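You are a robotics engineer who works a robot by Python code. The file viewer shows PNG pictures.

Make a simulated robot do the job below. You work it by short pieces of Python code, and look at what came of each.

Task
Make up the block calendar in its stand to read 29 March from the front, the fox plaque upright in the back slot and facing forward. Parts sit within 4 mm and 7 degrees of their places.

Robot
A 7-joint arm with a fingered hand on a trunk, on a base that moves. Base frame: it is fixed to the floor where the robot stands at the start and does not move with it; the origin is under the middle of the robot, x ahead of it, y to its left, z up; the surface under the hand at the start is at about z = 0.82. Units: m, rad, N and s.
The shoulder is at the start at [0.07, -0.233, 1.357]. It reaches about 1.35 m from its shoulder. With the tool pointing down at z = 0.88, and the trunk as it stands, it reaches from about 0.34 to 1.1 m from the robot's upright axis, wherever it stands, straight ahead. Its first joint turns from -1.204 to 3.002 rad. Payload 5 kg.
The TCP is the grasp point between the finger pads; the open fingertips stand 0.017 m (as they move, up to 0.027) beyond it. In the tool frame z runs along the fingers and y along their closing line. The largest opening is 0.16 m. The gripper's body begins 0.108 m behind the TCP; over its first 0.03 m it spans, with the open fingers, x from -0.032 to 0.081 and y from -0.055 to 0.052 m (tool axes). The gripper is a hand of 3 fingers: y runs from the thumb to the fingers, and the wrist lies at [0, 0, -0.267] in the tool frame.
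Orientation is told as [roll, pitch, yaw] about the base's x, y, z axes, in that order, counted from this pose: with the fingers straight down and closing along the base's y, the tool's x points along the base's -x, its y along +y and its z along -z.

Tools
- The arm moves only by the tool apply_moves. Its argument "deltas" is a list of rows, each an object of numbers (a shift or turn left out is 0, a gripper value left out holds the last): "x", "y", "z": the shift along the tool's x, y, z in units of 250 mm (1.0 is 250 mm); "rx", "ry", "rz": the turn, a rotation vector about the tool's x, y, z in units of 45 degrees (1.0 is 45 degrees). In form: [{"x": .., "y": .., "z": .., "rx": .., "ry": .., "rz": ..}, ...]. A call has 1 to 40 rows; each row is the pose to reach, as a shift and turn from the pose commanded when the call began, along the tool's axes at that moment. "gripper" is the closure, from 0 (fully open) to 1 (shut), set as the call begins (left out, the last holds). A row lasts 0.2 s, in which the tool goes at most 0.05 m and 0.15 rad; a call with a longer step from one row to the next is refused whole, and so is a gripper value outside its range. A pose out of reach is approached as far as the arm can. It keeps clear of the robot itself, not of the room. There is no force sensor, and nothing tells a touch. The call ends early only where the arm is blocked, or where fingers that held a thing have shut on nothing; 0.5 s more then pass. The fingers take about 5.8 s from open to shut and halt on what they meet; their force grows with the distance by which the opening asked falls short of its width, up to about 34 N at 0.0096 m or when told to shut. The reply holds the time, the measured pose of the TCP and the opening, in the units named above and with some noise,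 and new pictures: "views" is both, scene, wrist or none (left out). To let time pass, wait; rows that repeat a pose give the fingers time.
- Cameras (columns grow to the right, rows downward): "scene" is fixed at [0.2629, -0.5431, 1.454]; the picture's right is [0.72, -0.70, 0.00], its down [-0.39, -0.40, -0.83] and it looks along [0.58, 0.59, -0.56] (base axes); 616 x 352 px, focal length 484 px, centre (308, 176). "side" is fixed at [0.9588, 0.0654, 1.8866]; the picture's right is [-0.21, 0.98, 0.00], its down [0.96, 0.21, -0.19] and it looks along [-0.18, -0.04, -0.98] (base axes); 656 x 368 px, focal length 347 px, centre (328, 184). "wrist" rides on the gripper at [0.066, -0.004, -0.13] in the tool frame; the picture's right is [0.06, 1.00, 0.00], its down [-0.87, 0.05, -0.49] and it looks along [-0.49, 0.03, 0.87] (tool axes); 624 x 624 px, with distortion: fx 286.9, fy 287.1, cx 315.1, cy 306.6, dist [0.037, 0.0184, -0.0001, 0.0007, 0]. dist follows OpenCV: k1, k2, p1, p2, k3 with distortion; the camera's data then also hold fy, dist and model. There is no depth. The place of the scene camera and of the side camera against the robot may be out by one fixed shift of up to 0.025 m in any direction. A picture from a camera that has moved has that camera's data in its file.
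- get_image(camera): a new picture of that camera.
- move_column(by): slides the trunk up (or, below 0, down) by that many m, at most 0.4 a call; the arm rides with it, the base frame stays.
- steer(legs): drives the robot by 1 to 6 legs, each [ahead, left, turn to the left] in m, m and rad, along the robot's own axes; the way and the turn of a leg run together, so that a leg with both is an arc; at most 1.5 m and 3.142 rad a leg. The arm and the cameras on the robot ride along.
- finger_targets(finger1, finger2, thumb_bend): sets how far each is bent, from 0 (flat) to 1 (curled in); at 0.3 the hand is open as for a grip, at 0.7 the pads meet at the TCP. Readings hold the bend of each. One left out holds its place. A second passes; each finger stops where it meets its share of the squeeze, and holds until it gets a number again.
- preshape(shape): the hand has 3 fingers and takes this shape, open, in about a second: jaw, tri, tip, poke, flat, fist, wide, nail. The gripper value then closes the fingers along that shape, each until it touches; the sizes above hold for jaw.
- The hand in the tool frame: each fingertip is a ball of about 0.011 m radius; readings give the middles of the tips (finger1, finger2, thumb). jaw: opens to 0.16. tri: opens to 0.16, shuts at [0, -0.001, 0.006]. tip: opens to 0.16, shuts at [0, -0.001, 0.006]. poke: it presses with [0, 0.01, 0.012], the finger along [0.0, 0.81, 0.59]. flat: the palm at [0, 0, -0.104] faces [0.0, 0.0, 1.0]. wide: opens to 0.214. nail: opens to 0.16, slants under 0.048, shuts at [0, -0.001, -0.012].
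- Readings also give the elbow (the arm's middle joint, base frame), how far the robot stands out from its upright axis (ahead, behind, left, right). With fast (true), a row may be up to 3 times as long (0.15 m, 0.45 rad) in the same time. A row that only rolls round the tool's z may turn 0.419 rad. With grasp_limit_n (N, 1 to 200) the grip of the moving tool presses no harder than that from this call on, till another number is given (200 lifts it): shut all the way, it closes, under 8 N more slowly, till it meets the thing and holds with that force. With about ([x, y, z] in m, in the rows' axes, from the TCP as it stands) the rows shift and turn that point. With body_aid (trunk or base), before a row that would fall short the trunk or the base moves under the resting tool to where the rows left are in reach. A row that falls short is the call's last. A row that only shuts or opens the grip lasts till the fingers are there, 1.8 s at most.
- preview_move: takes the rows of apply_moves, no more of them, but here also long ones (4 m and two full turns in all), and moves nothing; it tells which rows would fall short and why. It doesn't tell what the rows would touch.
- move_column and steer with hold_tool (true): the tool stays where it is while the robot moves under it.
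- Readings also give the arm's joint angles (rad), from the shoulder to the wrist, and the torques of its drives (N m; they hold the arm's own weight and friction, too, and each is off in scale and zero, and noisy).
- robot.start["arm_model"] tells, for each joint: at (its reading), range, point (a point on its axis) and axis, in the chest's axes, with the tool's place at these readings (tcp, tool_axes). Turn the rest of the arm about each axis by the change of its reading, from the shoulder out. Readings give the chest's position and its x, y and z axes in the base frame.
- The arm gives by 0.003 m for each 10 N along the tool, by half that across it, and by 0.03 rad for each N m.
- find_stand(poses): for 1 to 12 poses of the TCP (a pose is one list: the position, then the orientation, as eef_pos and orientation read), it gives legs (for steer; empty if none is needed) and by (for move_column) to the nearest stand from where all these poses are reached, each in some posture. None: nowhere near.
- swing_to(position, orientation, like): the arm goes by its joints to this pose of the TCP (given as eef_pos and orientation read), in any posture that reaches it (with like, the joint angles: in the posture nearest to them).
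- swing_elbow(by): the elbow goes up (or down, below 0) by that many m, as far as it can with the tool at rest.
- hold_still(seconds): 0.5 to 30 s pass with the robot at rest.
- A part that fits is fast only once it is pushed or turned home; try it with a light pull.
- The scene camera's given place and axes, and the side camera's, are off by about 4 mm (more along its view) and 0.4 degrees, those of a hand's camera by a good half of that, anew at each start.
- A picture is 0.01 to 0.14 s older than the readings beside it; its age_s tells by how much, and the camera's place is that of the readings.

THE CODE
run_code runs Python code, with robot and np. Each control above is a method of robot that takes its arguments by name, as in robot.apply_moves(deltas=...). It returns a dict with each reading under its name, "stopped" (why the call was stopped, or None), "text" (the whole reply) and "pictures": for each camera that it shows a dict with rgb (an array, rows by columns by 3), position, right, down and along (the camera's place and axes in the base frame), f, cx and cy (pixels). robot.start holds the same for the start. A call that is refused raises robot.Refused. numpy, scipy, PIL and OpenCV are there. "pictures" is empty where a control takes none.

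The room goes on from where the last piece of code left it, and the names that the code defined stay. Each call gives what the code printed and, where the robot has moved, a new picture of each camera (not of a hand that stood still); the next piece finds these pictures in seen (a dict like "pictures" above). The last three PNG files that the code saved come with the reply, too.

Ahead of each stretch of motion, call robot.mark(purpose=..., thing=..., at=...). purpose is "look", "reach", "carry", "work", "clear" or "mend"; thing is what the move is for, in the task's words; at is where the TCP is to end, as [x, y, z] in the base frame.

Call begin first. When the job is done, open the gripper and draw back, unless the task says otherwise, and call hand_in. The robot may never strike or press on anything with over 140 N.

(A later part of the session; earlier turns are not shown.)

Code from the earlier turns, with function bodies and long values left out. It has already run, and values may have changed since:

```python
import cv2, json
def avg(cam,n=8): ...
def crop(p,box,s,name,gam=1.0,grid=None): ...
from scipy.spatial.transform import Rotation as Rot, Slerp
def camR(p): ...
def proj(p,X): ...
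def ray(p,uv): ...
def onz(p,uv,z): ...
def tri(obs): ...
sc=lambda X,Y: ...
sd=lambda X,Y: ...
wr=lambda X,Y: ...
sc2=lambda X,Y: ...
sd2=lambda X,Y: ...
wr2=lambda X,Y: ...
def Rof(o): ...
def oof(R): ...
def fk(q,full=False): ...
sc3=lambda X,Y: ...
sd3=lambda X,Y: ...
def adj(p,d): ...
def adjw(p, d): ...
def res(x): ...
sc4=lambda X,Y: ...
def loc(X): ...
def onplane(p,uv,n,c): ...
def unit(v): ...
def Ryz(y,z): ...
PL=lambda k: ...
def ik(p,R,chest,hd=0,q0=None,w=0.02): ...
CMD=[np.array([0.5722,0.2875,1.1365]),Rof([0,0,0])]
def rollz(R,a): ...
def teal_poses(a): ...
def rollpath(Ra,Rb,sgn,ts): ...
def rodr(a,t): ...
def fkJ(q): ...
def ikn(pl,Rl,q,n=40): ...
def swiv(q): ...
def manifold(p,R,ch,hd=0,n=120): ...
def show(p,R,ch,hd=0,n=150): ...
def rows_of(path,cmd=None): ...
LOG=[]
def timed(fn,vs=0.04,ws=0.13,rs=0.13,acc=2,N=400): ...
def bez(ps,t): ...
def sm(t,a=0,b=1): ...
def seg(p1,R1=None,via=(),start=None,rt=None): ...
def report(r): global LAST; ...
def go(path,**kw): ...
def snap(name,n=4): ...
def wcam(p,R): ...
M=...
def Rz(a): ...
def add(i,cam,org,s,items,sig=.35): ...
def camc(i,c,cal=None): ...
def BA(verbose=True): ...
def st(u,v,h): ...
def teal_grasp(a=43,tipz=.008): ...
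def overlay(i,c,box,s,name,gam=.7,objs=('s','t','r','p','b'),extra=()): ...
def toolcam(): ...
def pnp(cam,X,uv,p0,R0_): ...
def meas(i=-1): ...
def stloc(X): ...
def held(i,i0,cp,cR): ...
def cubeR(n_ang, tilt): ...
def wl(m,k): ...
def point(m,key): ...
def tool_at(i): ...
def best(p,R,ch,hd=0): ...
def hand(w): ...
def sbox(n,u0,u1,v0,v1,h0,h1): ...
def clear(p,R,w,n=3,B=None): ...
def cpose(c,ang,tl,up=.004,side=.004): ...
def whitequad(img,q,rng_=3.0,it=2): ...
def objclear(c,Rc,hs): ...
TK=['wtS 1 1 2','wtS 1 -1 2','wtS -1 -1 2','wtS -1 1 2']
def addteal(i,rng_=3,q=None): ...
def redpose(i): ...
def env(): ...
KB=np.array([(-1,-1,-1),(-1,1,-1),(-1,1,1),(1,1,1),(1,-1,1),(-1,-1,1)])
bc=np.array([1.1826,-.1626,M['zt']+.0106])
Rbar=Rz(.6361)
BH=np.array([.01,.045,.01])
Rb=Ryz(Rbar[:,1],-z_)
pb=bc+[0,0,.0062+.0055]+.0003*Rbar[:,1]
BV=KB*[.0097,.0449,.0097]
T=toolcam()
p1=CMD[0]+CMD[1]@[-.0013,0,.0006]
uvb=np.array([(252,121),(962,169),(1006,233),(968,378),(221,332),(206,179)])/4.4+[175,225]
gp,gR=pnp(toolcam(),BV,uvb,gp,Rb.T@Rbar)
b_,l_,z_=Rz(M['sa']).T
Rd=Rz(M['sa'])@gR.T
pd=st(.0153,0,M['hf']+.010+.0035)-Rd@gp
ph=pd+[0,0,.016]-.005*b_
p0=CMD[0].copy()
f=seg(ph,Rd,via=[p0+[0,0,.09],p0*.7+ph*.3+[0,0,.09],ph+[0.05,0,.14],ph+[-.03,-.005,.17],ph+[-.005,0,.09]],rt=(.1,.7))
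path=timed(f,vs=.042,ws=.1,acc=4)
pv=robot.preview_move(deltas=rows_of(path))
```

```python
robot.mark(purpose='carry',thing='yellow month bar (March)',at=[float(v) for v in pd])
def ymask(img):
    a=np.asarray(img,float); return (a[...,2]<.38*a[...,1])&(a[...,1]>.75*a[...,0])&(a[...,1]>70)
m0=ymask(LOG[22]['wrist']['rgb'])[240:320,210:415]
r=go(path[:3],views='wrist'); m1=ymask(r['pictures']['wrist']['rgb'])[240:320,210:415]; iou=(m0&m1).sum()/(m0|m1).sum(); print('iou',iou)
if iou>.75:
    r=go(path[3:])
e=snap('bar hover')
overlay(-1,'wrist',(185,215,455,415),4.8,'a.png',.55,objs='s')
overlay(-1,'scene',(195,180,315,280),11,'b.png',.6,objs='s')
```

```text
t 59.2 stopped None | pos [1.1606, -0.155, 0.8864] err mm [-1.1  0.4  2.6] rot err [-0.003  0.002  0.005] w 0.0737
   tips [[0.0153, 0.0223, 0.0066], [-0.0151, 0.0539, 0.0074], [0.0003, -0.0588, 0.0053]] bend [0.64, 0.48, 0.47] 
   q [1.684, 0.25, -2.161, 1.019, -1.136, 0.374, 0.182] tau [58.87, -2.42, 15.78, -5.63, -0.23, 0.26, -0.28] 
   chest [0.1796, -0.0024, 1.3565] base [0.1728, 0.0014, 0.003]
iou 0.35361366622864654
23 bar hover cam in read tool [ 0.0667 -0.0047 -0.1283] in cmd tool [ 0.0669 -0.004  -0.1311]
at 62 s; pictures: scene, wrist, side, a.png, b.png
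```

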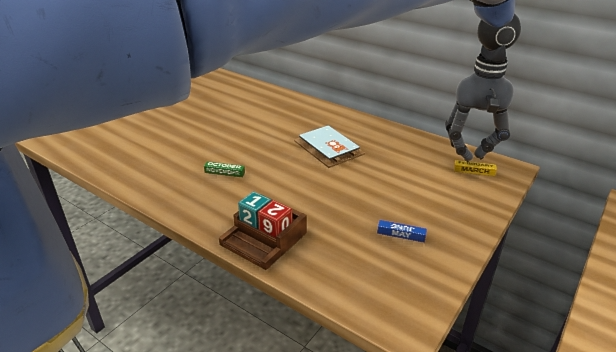

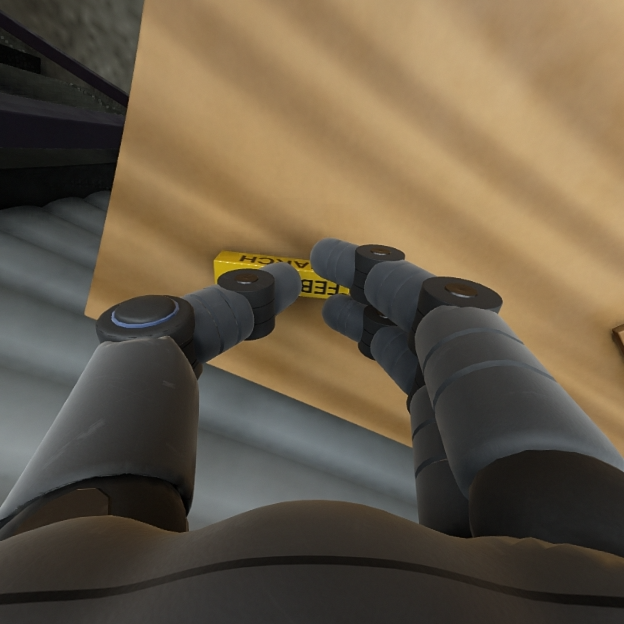

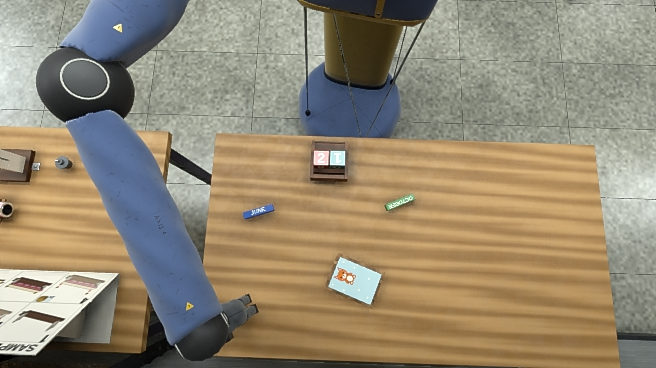

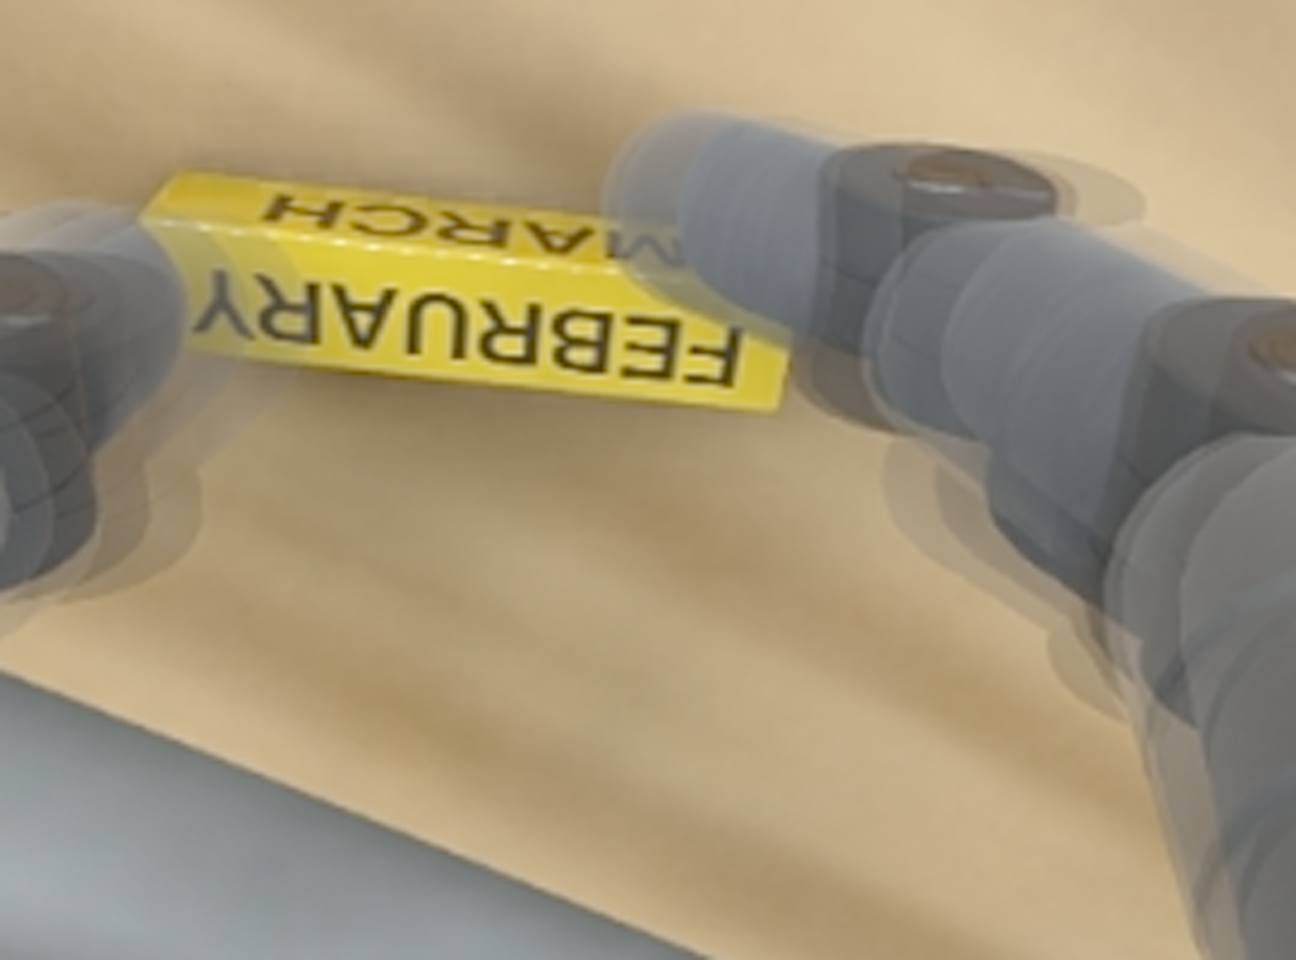

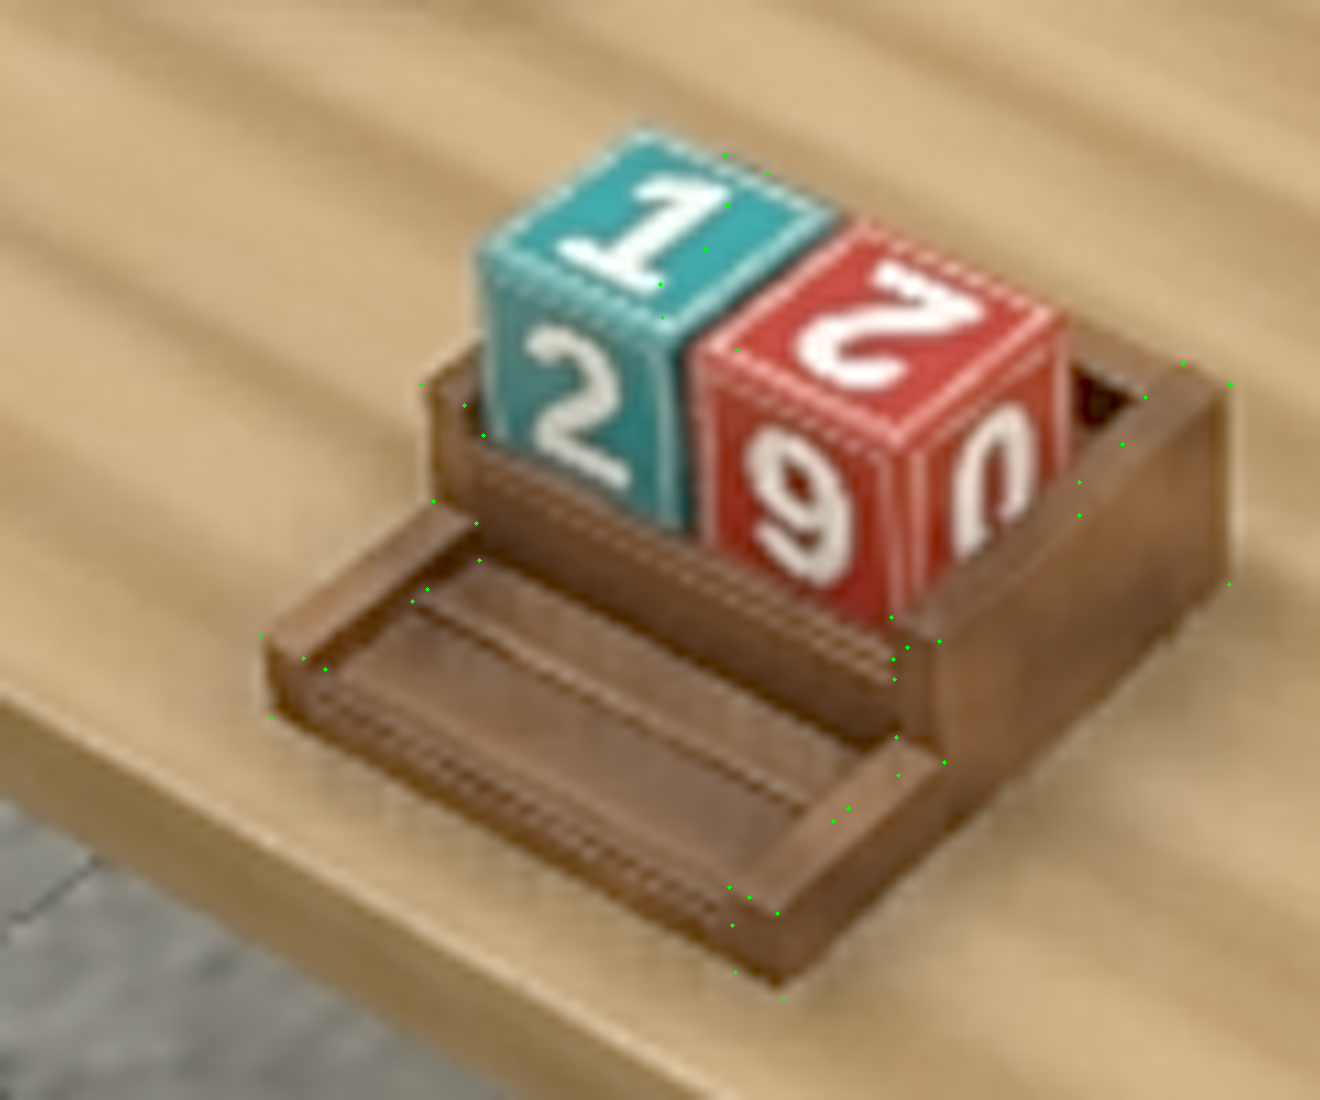

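```python
cam=camc(23,'wrist')
for uv_,k in (((178,168),0),((138,216),5),((777,412),3)):
    X=bc+(KB[k]*BH)@Rbar.T; print(Rbar.T@(onz(cam,np.array(uv_)/4.8+[185,215],X[2])-X)*1000)
pg=LOG[22]['cmd'][0]+[0,0,-.0007]-.0008*Rbar[:,1]
robot.mark(purpose='mend',thing='yellow month bar (March)',at=[float(v) for v in pg])
f=seg(pg+[0,0,.026],Rb); path=[f(sm(t)) for t in np.linspace(0,1,17)[1:]]
r=go(path,gripper=0.345)
if r['grip_width']>.099:
    r=go(timed(seg(pg,Rb),vs=.012))
e=snap('bar at2')
overlay(-1,'wrist',(175,225,475,345),4.4,'a.png',.7,objs='',extra=bc+(KB*BH)@Rbar.T)
```

```text
[-0.1744 -1.8886  0.    ]
[-0.1357 -1.4943  0.    ]
[ 3.1462 -2.904   0.    ]
t 66.8 stopped None | pos [1.1839, -0.1633, 0.8688] err mm [-0.  -1.1  2.3] rot err [-0.003  0.002  0.005] w 0.1032
   tips [[0.0148, 0.063, 0.0058], [-0.0153, 0.063, 0.006], [-0.0005, -0.0644, 0.004]] bend [0.44, 0.44, 0.45] 
   q [1.649, 0.206, -2.185, 0.897, -1.127, 0.417, 0.124] tau [60.15, -1.08, 14.94, -6.22, -0.15, 0.16, -0.26] 
   chest [0.1797, -0.0023, 1.3565] base [0.1728, 0.0014, 0.003]
t 68.3 stopped None | pos [1.1837, -0.1628, 0.8433] err mm [-0.2 -0.6  2.8] rot err [-0.003  0.002  0.005] w 0.1032
   tips [[0.0148, 0.063, 0.0058], [-0.0153, 0.063, 0.006], [-0.0005, -0.0644, 0.004]] bend [0.44, 0.44, 0.45] 
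   q [1.625, 0.19, -2.218, 0.874, -1.087, 0.429, 0.136] tau [60.46, -1.36, 13.58, -7.03, -0.17, 0.22, -0.31] 
   chest [0.1795, -0.0023, 1.3563] base [0.1728, 0.0014, 0.003]
24 bar at2 cam in read tool [ 0.0656 -0.0035 -0.1295] in cmd tool [ 0.0658 -0.004  -0.1325]
at 68 s; pictures: scene, wrist, side, a.png
```

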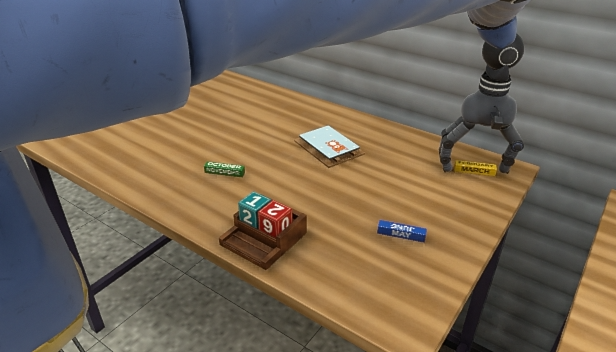

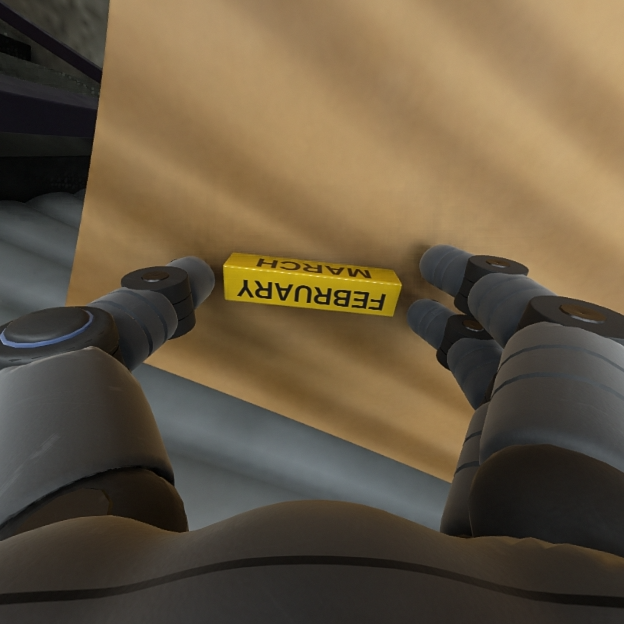

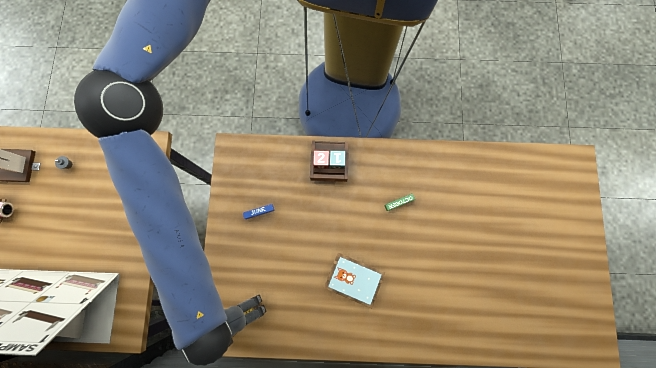

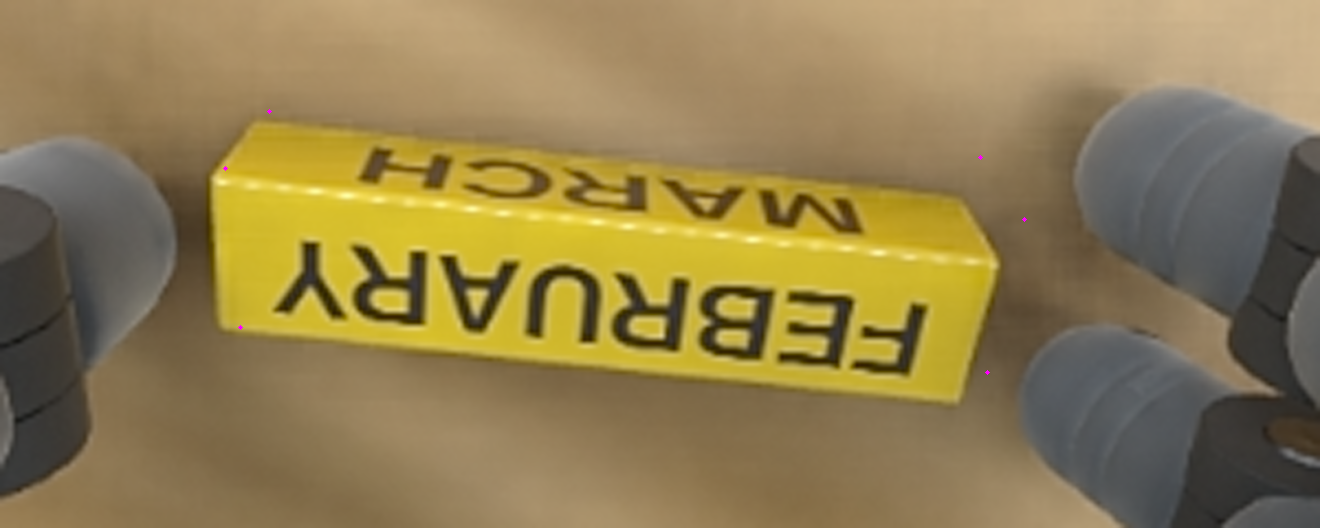

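```python
uvb=np.array([(255,119),(958,198),(1001,263),(958,406),(219,328),(209,175)])/4.4+[175,225]
gRn=Rb.T@Rbar
gp,gR=pnp(toolcam(),BV,uvb,np.array([.001,.0005,.0118]),gRn); print(gp)
yaw=Rot.from_matrix(gR@gRn.T).as_rotvec()[2]
R1=rollz(CMD[1],yaw); p1=CMD[0]+CMD[1]@gp-R1@[.0011,.0003,.0116]; print(CMD[1].T@(p1-CMD[0]))
r=go([((CMD[0]+p1)/2,rollz(CMD[1],yaw/2))]+[(p1,R1)]*8,gripper=0.472,grasp_limit_n=14); e=snap('bar grasp2')
overlay(-1,'wrist',(175,225,475,345),4.4,'a.png',.7,objs='')
```

```text
pnp rms 0.24 d mm [-2.2 -2.   0.1] deg [ 0.  -0.1  3.2]
[-0.0012 -0.0015  0.0119]
[-0.0023 -0.0019  0.0003]
t 70.5 stopped None | pos [1.1865, -0.1621, 0.8432] err mm [-0.4  0.3  2.9] rot err [-0.001  0.002 -0.003] w 0.0857
   tips [[0.0147, 0.0521, 0.0068], [-0.0162, 0.0525, 0.006], [0.0007, -0.0562, 0.0052]] bend [0.49, 0.49, 0.48] 
   q [1.618, 0.188, -2.204, 0.857, -1.101, 0.424, 0.18] tau [59.81, -1.36, 13.56, -7.18, -0.18, 0.18, -0.35] 
   chest [0.1796, -0.0021, 1.3563] base [0.1728, 0.0014, 0.003]
25 bar grasp2 cam in read tool [ 0.0666 -0.0032 -0.1289] in cmd tool [ 0.0665 -0.0025 -0.1319]
at 70 s; pictures: scene, wrist, side, a.png
```

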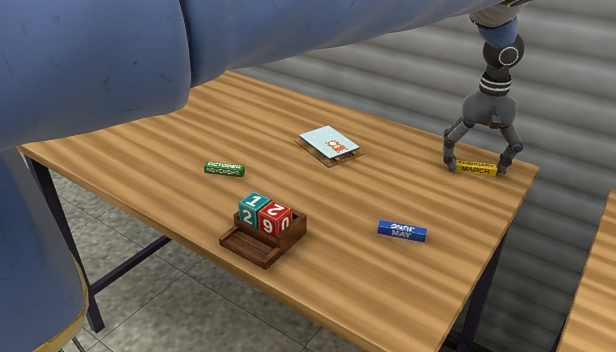

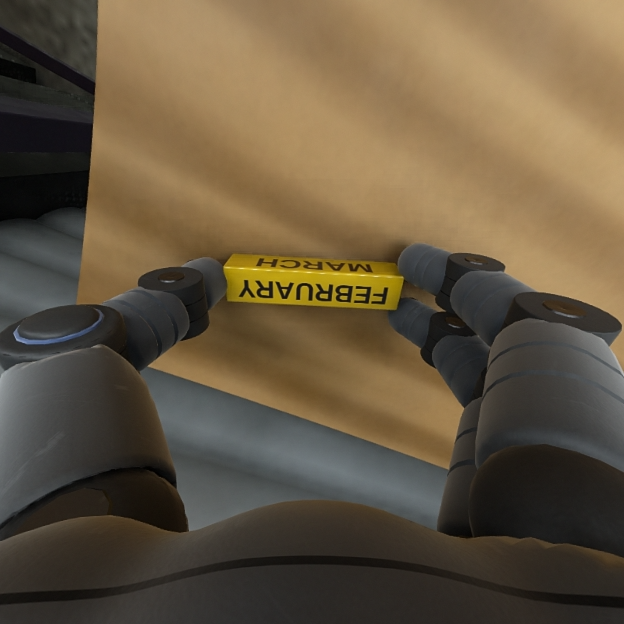

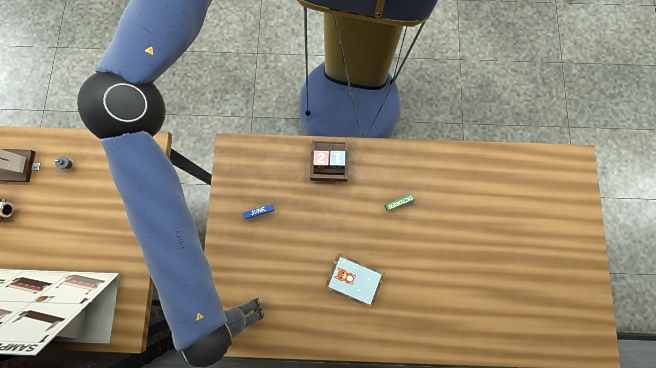

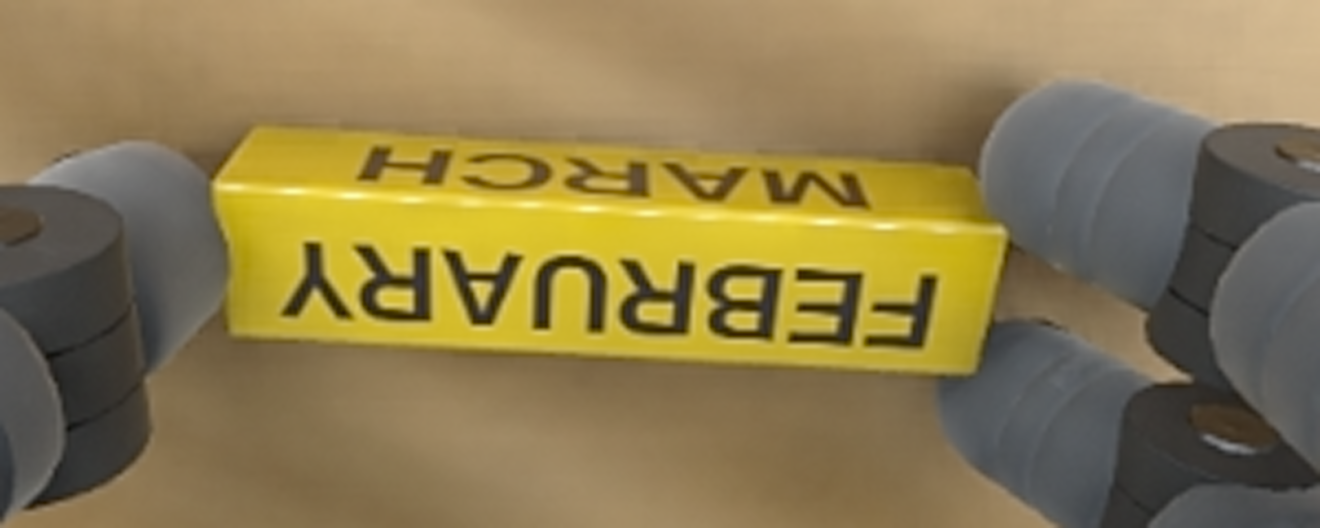

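```python
uvb=np.array([(256,125),(967,167),(1011,231),(975,376),(228,336),(211,182)])/4.4+[175,225]
gp,gR=pnp(toolcam(),BV,uvb,gp,gRn); print(gp)
CMD[0]=CMD[0]+[-.0005,0,.0017]
Rd=Rz(M['sa'])@gRn.T; pd=st(.0153,0,M['hf']+.010+.0035)-Rd@gp; ph=pd+[0,0,.016]-.005*b_
robot.mark(purpose='carry',thing='yellow month bar (March)',at=[float(v) for v in pd])
m0=ymask(LOG[25]['wrist']['rgb'])[240:320,210:415]
p0=CMD[0].copy()
r=go([(p0+[0,0,d],CMD[1]) for d in (.003,.009,.018)],views='wrist'); m1=ymask(r['pictures']['wrist']['rgb'])[240:320,210:415]; iou=(m0&m1).sum()/(m0|m1).sum(); print('iou',iou)
if iou>.88:
    p0=CMD[0].copy()
    f=seg(ph,Rd,via=[p0+[-.02,0,.06],p0*.7+ph*.3+[0,0,.08],ph+[0.05,0,.12],ph+[-.03,-.005,.15],ph+[-.005,0,.09]],rt=(.1,.7))
    path=timed(f,vs=.04,ws=.1,acc=4); print(min(objclear(p+R@gp,R@gR,BH) for p,R in path[:-1]),min(clear(p,R,.089,1) for p,R in path[:-1]))
    r=go(path)
e=snap('bar hover')
overlay(-1,'wrist',(185,215,455,415),4.8,'a.png',.55,objs='s')
overlay(-1,'scene',(195,180,315,280),11,'b.png',.6,objs='s')
```

```text
pnp rms 0.19 d mm [ 1.7  0.7 -0.1] deg [0.3 0.3 0.1]
[ 0.0005 -0.0008  0.0118]
t 71.7 stopped None | pos [1.1861, -0.1635, 0.8607] err mm [-0.3 -1.1  0.7] rot err [-0.002  0.001 -0.003] w 0.0857
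   tips [[0.0147, 0.0521, 0.0068], [-0.0162, 0.0525, 0.006], [0.0007, -0.0562, 0.0052]] bend [0.49, 0.49, 0.48] 
   q [1.639, 0.195, -2.197, 0.874, -1.117, 0.426, 0.18] tau [60.33, -1.35, 13.86, -6.69, -0.29, 0.26, -0.36] 
   chest [0.1797, -0.0022, 1.3563] base [0.1728, 0.0014, 0.003]
iou 0.9431582071831404
(18.3, 'lowwall') [(8.0, 'upwall', 'f20')]
t 76.8 stopped None | pos [0.6378, -0.0107, 0.8719] err mm [ 0.  -0.4  0.7] rot err [-0.003  0.005 -0.001] w 0.0857
   tips [[0.0147, 0.0521, 0.0068], [-0.0162, 0.0525, 0.006], [0.0007, -0.0562, 0.0052]] bend [0.49, 0.49, 0.48] 
   q [1.681, 0.302, -2.032, 2.304, -1.182, -0.199, 1.759] tau [42.04, -0.61, 17.23, 4.02, -0.11, 0.14, -0.31] 
   chest [0.1764, -0.0042, 1.3582] base [0.1728, 0.0014, 0.003]
26 bar hover cam in read tool [ 0.0664 -0.0041 -0.1295] in cmd tool [ 0.0658 -0.0042 -0.1305]
at 77 s; pictures: scene, wrist, side, a.png, b.png
```

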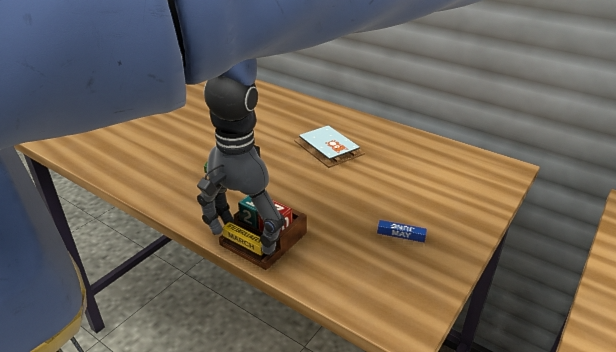

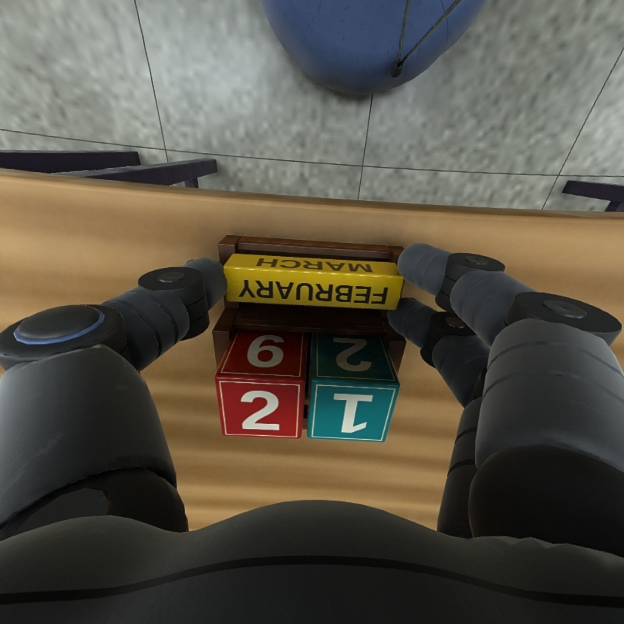

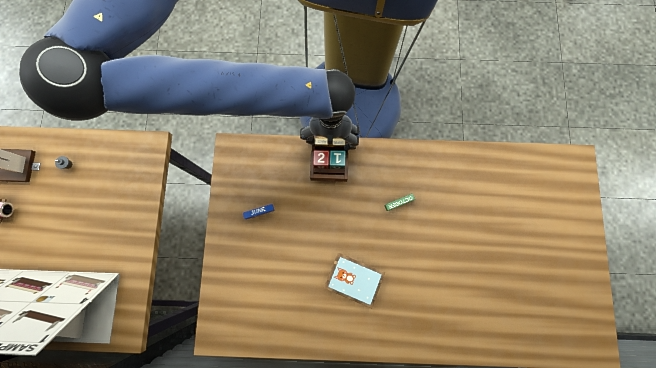

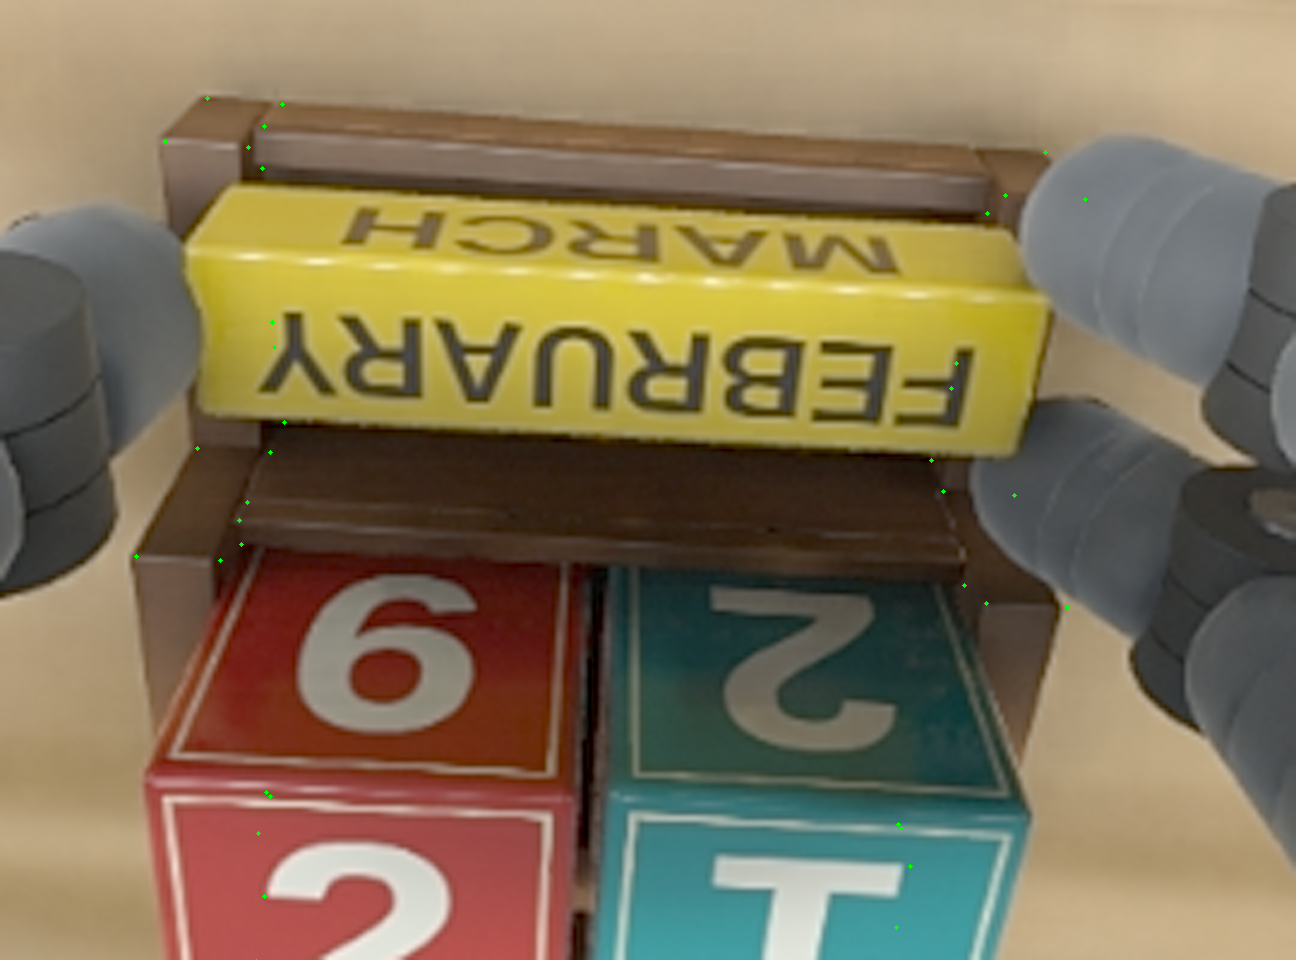

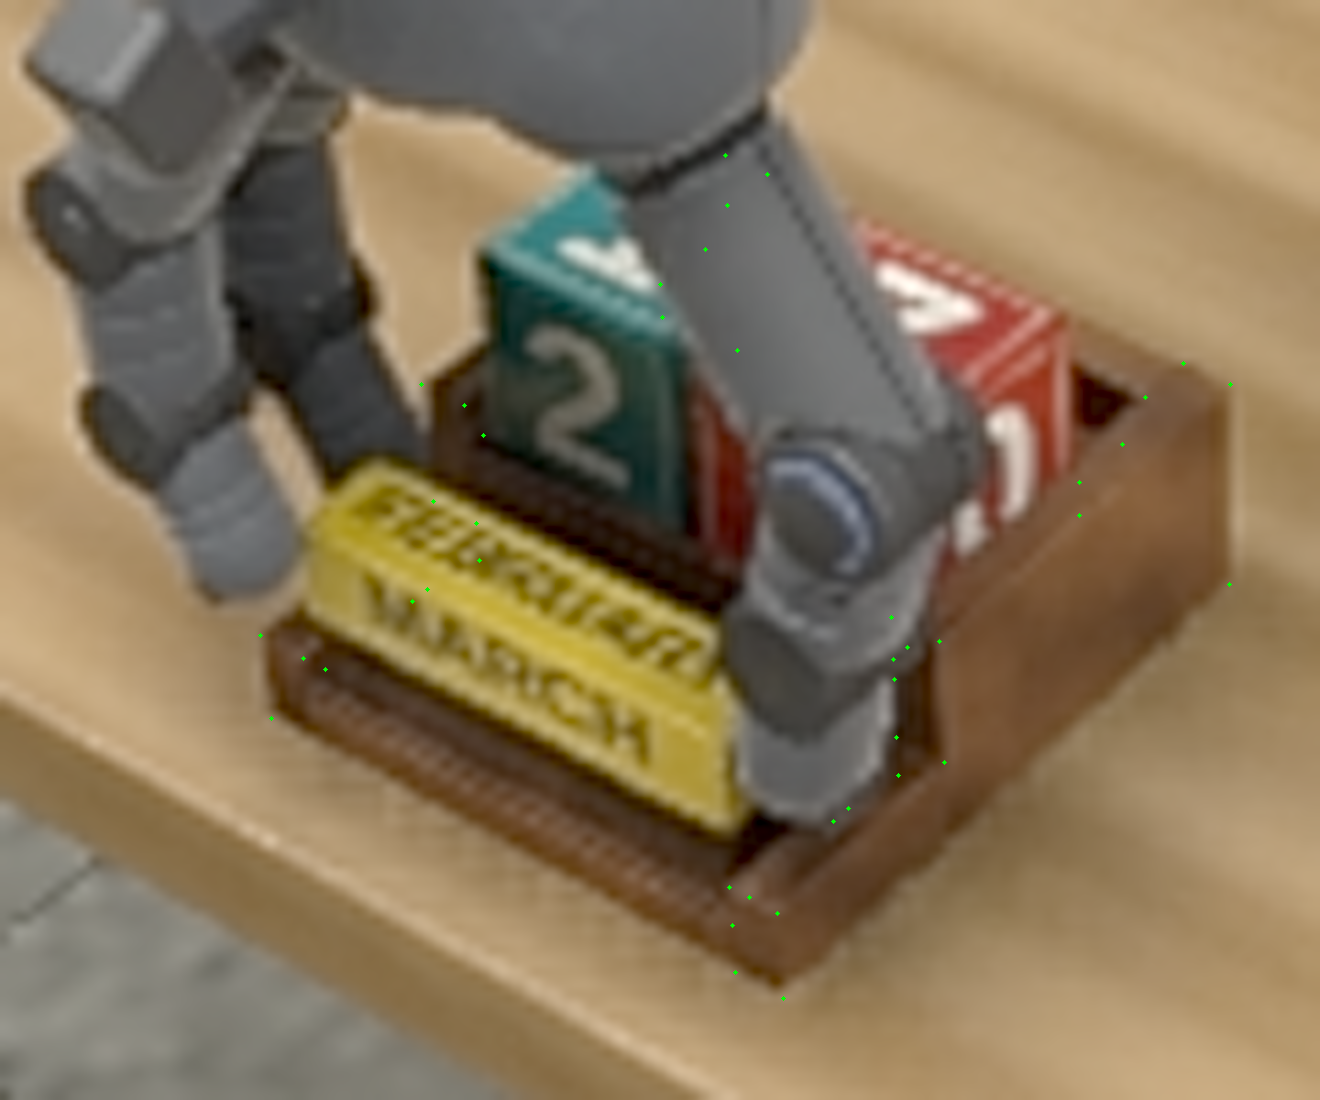

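```python
t0=st(.0700,-.0238,0); M.update(rSx=t0[0],rSy=t0[1],rSa=M['sa'])
RK=[k.replace('wtS','wrS') for k in TK]
def addred(i,rng_=3):
    q=proj(camc(i,'wrist'),[point(M,('wrS',)+tuple(float(v) for v in k.split()[1:])) for k in RK])
    q2=whitequad(LOG[i]['wrist']['rgb'],q,rng_); print('red shift',(q2-q).round(1).tolist()); add(i,'wrist',(0,0),1,dict(zip(RK,q2)),.2)
addred(19); addred(26,2.5); addteal(26,2.5)
add(26,'wrist',(185,215),4.8,{'s 0 -wo 0':(203,94),'s 0 -wi 0':(276,100),'s 0 -wo h1':(159,138),'s 0 -wi h1':(241,143),'s 0 wi 0':(973,146),'s 0 wo 0':(1044,150),'s uS -wo h1':(194,446),'s uS -wi h1':(263,450),'s uS -wo h2':(131,556),'s uS -wi h2':(214,559),'s uS wi h2':(982,602),'s uS wo h2':(1063,605),'s ul -wi hl':(258,166),'s ul wi hl':(986,211)},.45)
BA()
uvb=np.array([(234,182),(1009,227),(1057,298),(1017,458),(203,414),(184,246)])/4.8+[185,215]
BX8=np.array([[a,b,c] for a in(-1,1) for b in(-1,1) for c in(-1,1)])*BH
def barpose(i):
    cp,cR=pnp(camc(i,'wrist'),BV,uvb,st(.0153,0,M['hf']+.01),Rz(M['sa'])); print('bar in stand',stloc(cp)*1000); print(np.array([stloc(X) for X in cp+BX8@cR.T])[::2]*1000); return cp,cR
cp,cR=barpose(26)
```

```text
red shift [[-0.7, -0.2], [-0.6, -0.2], [-0.4, -0.3], [-0.8, -0.2]]
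red shift [[-1.5, 0.3], [-1.8, 0.1], [-1.9, -0.0], [-1.5, 0.1]]
teal shift [[-1.0, -0.2], [-1.2, -0.1], [-1.3, -0.2], [-0.9, -0.5]]
cost 184.61890035181872 905
zt 819.6(0.6), sx 627.2(0.3), sy -13.0(0.3), sa 10.3(0.1), wo 56.3(0.1), wi 46.4(0.1), h1 18.9(0.2), h2 45.1(0.2), uS 42.8(0.1), uB 123.6(0.2), uW 112.4(0.2), uR0 93.5(0.4), uR1 105.8(0.3), hR 39.1(0.3), hF 31.7(0.2), uL 46.5(0.2), hL 36.1(0.3), ul 4.6(0.1), hl 13.1(0.2), ur0 26.0(0.1), ur1 29.8(0.1), hf 10.4(0.3), c 43.7(0.1), tx 691.2(0.4), ty -193.3(0.5), ta 159.6(0.1), rx 836.0(0.5), ry -64.9(0.3), ra 138.9(0.1), px 1021.2(0.8), py 145.5(0.5), pa -100.2(0.2), pH 130.2(0.5), pW 91.4(0.5), ph 19.8(0.4), bx 1182.6(1.2), by -161.2(0.7), ba 37.1(0.4), bL 92.6(0.6), bw 20.2(0.5), cc 44.8(0.1), cw 39.0(0.1), tSx 691.4(0.3), tSy 22.9(0.2), tSa 10.3(0.1), rSx 700.7(0.3), rSy -24.0(0.3), rSa 10.3(0.1)
sh [ -1.2 -11.7 -13.6]; scene [ 0.1  0.6  0.7 -4.7 -3.  -2.4]; side [-0.2 -0.8 -1.  -1.4  1.6  1.3]; wrist [ 0.2  1.   0.1 -0.9 -1.4 -3.2]; pp [ 0.1 -0.1]; v0 [ 0.9 -0.1 -0.4 -0.1  0.6  0.4]; v1 [-0.6  0.2  0.2  0.8 -0.5  1.3]; v2 [ 0.3  0.5 -1.  -0.1  0.  -0.6]; v4 [ 0.3  0.7  1.1 -0.1  0.1  0.1]; v5 [ 0.   0.8 -0.9 -0.3 -0.4 -0.2]; v6 [-0.2 -0.5 -0.4  0.1  0.  -0.1]; v7 [ 0.1  0.3 -0.4  0.  -0.1  0. ]; v8 [-0.   0.2 -0.   0.2 -0.1  0.5]; v10 [ 0.5 -0.2  0.7 -0.7  0.3 -0.5]; v9 [-0.2  0.3  0.1  0.7  0.3  0.1]; v15 [ 0.1  0.3  1.3 -0.3  0.2 -0.3]; v16 [-0.6 -1.   0.3 -0.  -0.5 -0.7]; v17 [ 0.1 -0.1 -0.8 -0.   0.  -0.2]; v18 [-0.6 -0.6 -0.1  0.1 -0.1  0. ]; v19 [-0.5 -0.6 -0.2  0.1 -0.2  0.1]; v26 [ 0.5  0.2  0.6 -0.3  0.2 -0.4]; 
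  out (1, 'wrist', ('r', -1.0, 1.0, 1.0)) [-0.2  1.2]
  out (10, 'wrist', ('s', 'uB', '-wo', '0')) [ 0.1 -1.5]
pnp rms 0.22 d mm [-4.6 -0.7 19.3] deg [-0.4  0.8  0.1]
bar in stand [10.5988  0.1334 39.6927]
[[  0.5409 -44.9344  30.0627]
 [  0.3689  45.0643  29.6152]
 [ 20.5388 -44.8976  29.7726]
 [ 20.3667  45.1011  29.325 ]]
at 77 s; pictures: none, as the robot has not moved
```

```python
d=st(.0151,0,.0262)-cp; p1=CMD[0]+d
r=go(timed(seg(p1,via=[np.r_[p1[:2],CMD[0][2]-.004]]),vs=.005,acc=1)); e=snap('bar low')
addred(27,3); addteal(27,3); BA(False); cp,cR=barpose(27)
overlay(-1,'wrist',(185,215,455,415),4.8,'a.png',.55,objs='s',extra=cp+BV@cR.T)
overlay(-1,'scene',(200,205,300,280),13,'b.png',.6,objs='s',extra=cp+BV@cR.T)
```

```text
t 77.9 stopped None | pos [0.6425, -0.0094, 0.8583] err mm [0.3 0.2 0.6] rot err [-0.001  0.005  0.001] w 0.0858
   tips [[0.0147, 0.0521, 0.0068], [-0.0156, 0.0523, 0.0074], [0.0007, -0.0562, 0.0052]] bend [0.49, 0.49, 0.48] 
   q [1.669, 0.302, -2.051, 2.283, -1.164, -0.215, 1.735] tau [40.14, -0.92, 15.32, 3.24, -0.49, 0.21, -0.31] 
   chest [0.1761, -0.0022, 1.3561] base [0.1728, 0.0014, 0.003]
27 bar low cam in read tool [ 0.0672 -0.0058 -0.1303] in cmd tool [ 0.0663 -0.0058 -0.1312]
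red shift [[-2.4, 0.1], [-3.2, 0.2], [-3.7, -0.4], [-2.7, -0.3]]
teal shift [[-1.7, 0.3], [-2.4, 0.5], [-2.5, -0.2], [-1.6, -0.2]]
pnp rms 0.22 d mm [-0.  -0.5  6. ] deg [-0.3  0.8  0.1]
bar in stand [15.1988 -0.4969 26.4067]
[[  5.1478 -45.5375  16.6436]
 [  4.9575  44.4621  16.4665]
 [ 25.1456 -45.4958  16.349 ]
 [ 24.9553  44.5038  16.1719]]
at 78 s; pictures: scene, wrist, side, a.png, b.png
```

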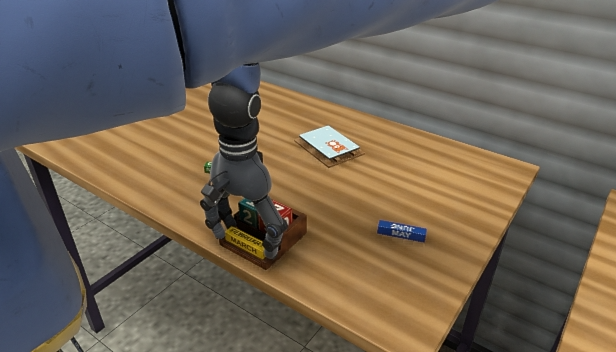

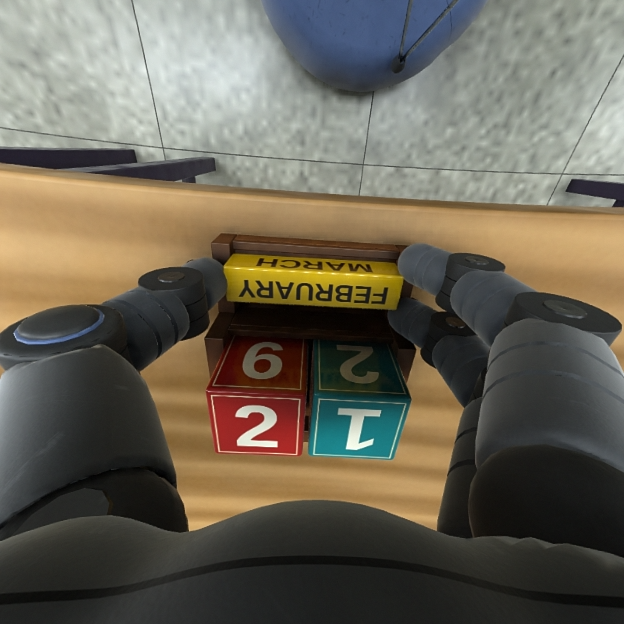

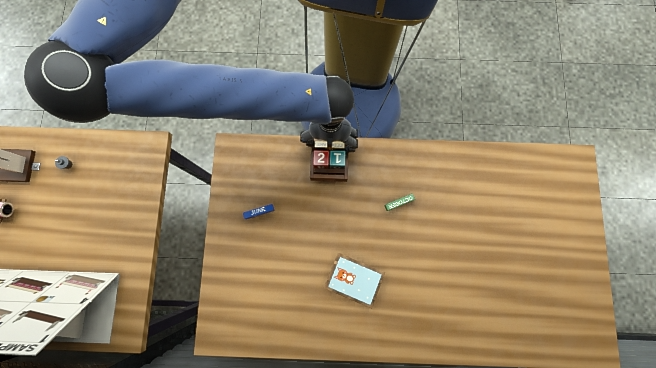

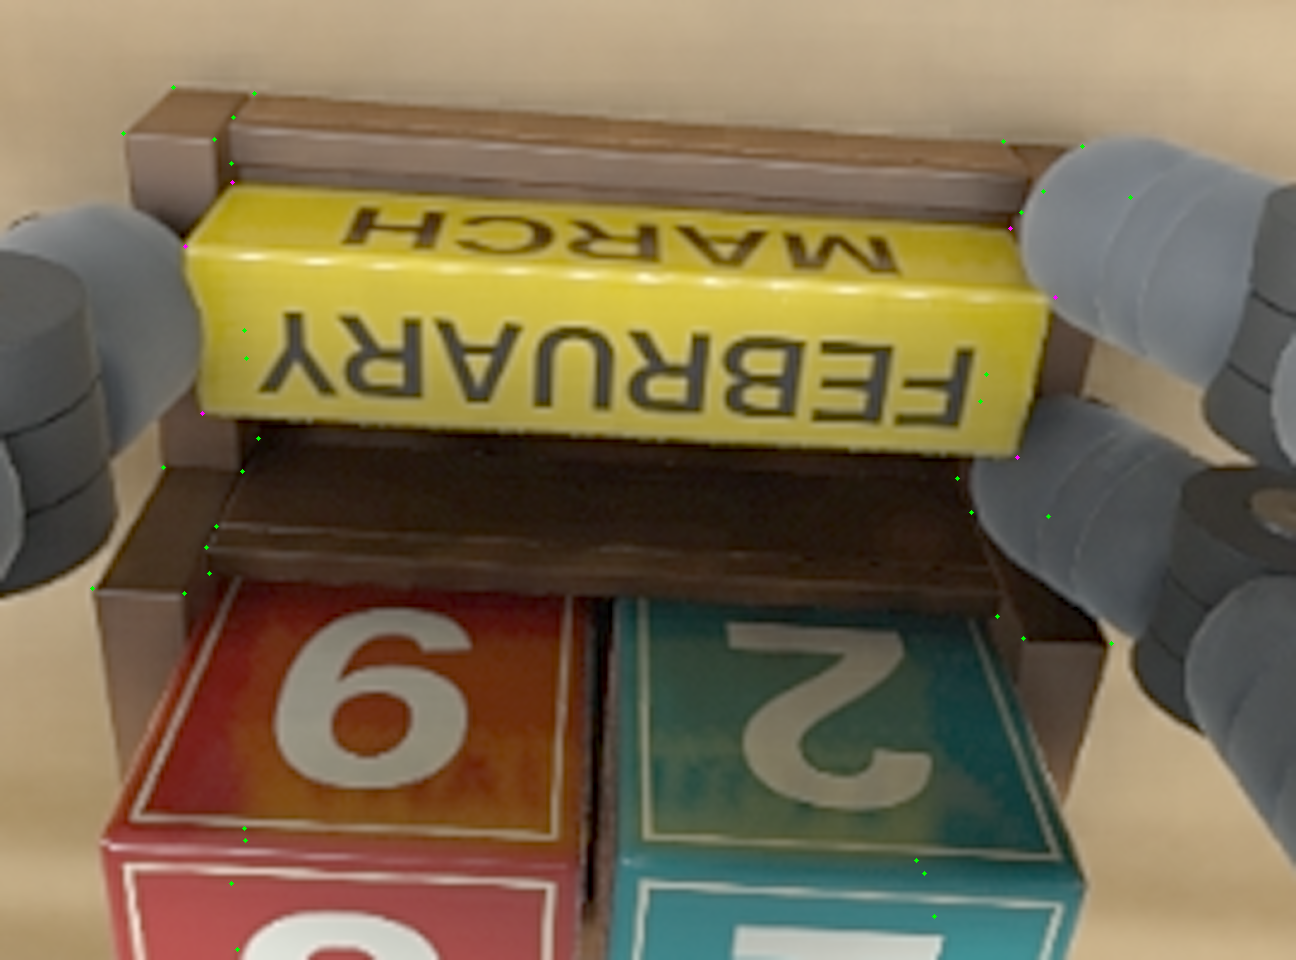

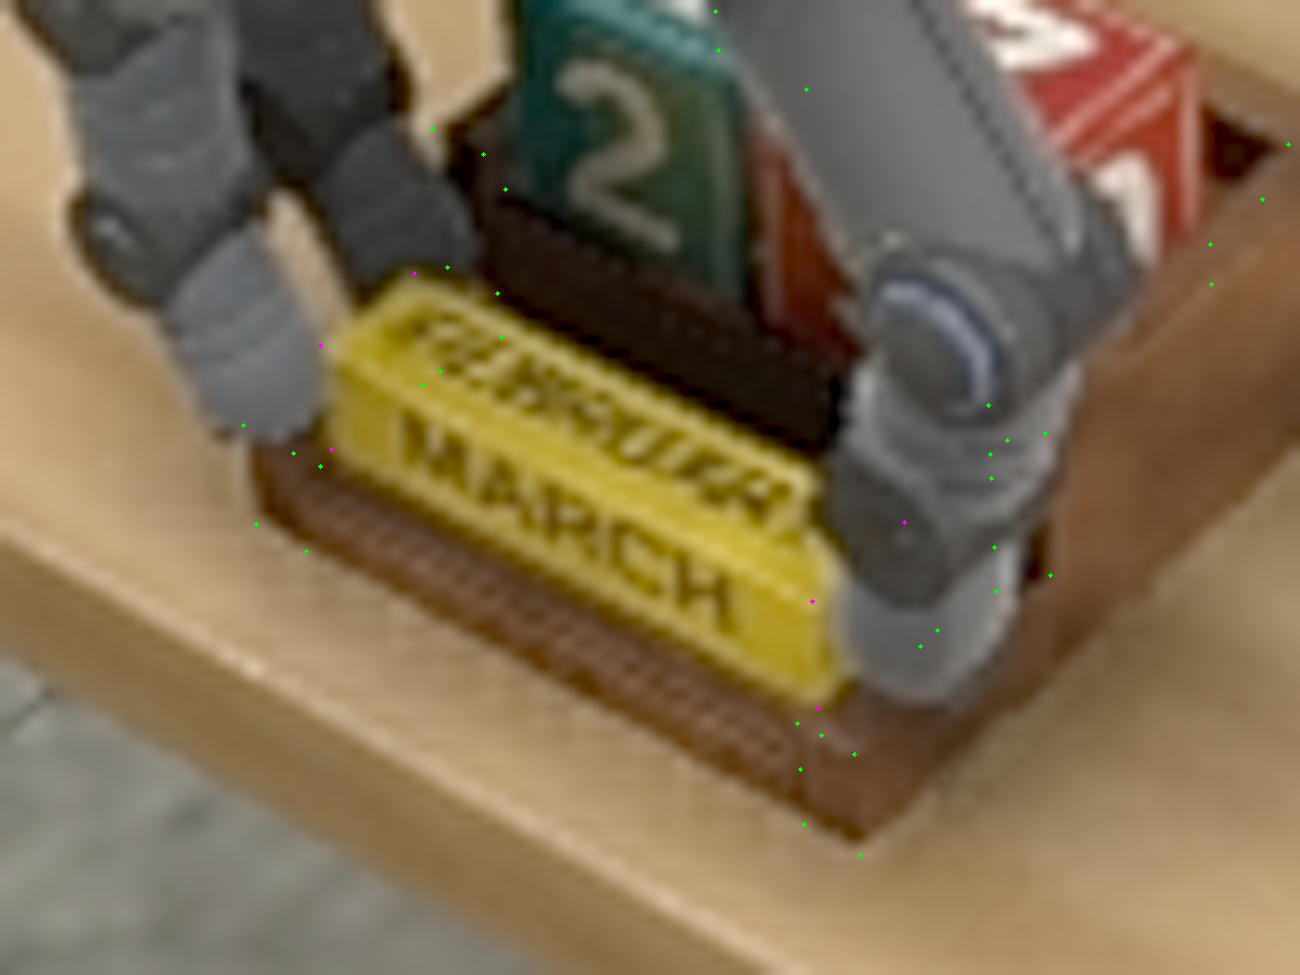

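```python
p1=CMD[0]+Rz(M['sa'])@[.0002,.0003,-.0016]
r=go([(p1,CMD[1])]); e=snap('bar low2')
addred(28,4); addteal(28,4); BA(False); cp,cR=barpose(28)
m1=ymask(e['wrist']['rgb'])[240:320,210:415]; m0=ymask(LOG[27]['wrist']['rgb'])[240:320,210:415]
sh=cv2.phaseCorrelate(LOG[27]['wrist']['rgb'][257:305,234:394,1].copy(),e['wrist']['rgb'][257:305,234:394,1].copy()); print(sh)
if abs(stloc(cp)[0]-.0154)<.0005:
    robot.mark(purpose='clear',thing='yellow month bar (March)',at=[float(v) for v in CMD[0]+[0,0,.1]])
    r=go([tuple(CMD)],gripper=0.37); e=snap('bar released')
overlay(-1,'wrist',(185,215,455,415),4.8,'a.png',.55,objs='s')
overlay(-1,'scene',(200,205,300,280),13,'b.png',.6,objs='s')
```

```text
t 78.6 stopped None | pos [0.6424, -0.0094, 0.8575] err mm [ 0.  -0.1  1.4] rot err [ 0.006  0.003 -0.001] w 0.0853
   tips [[0.0148, 0.0513, 0.0069], [-0.0151, 0.0517, 0.0067], [0.0007, -0.0562, 0.0052]] bend [0.5, 0.49, 0.48] 
   q [1.665, 0.305, -2.049, 2.283, -1.161, -0.218, 1.731] tau [38.95, -0.97, 15.23, 4.19, -0.15, 0.3, -0.41] 
   chest [0.176, -0.0026, 1.3561] base [0.1728, 0.0013, 0.003]
28 bar low2 cam in read tool [ 0.0655 -0.0052 -0.1295] in cmd tool [ 0.0652 -0.0061 -0.131 ]
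red shift [[-1.1, -0.1], [-0.8, -0.4], [-0.9, 0.1], [-1.3, -0.0]]
teal shift [[-1.5, -0.5], [-1.2, -0.3], [-1.4, 0.0], [-1.7, -0.3]]
pnp rms 0.22 d mm [-0.1 -0.2  5.4] deg [0.1 0.8 0.1]
bar in stand [15.1713 -0.1805 25.841 ]
[[  5.0871 -45.1531  15.8023]
 [  4.9793  44.8461  16.1599]
 [ 25.0851 -45.128   15.5242]
 [ 24.9774  44.8712  15.8818]]
((-0.20031768203688216, 0.03673595245986405), 1.017459764636306)
t 80.1 stopped None | pos [0.6419, -0.0093, 0.857] err mm [-0.5 -0.   0.9] rot err [-0.003  0.004 -0.002] w 0.1028
   tips [[0.0149, 0.0628, 0.0065], [-0.0153, 0.0623, 0.0064], [-0.0005, -0.0625, 0.0051]] bend [0.44, 0.44, 0.44] 
   q [1.665, 0.298, -2.053, 2.281, -1.166, -0.218, 1.737] tau [41.38, -1.89, 17.14, 3.61, -0.23, 0.29, -0.26] 
   chest [0.1762, -0.0025, 1.3561] base [0.1728, 0.0014, 0.003]
29 bar released cam in read tool [ 0.0658 -0.0057 -0.1289] in cmd tool [ 0.0658 -0.0053 -0.1301]
at 80 s; pictures: scene, wrist, side, a.png, b.png
```

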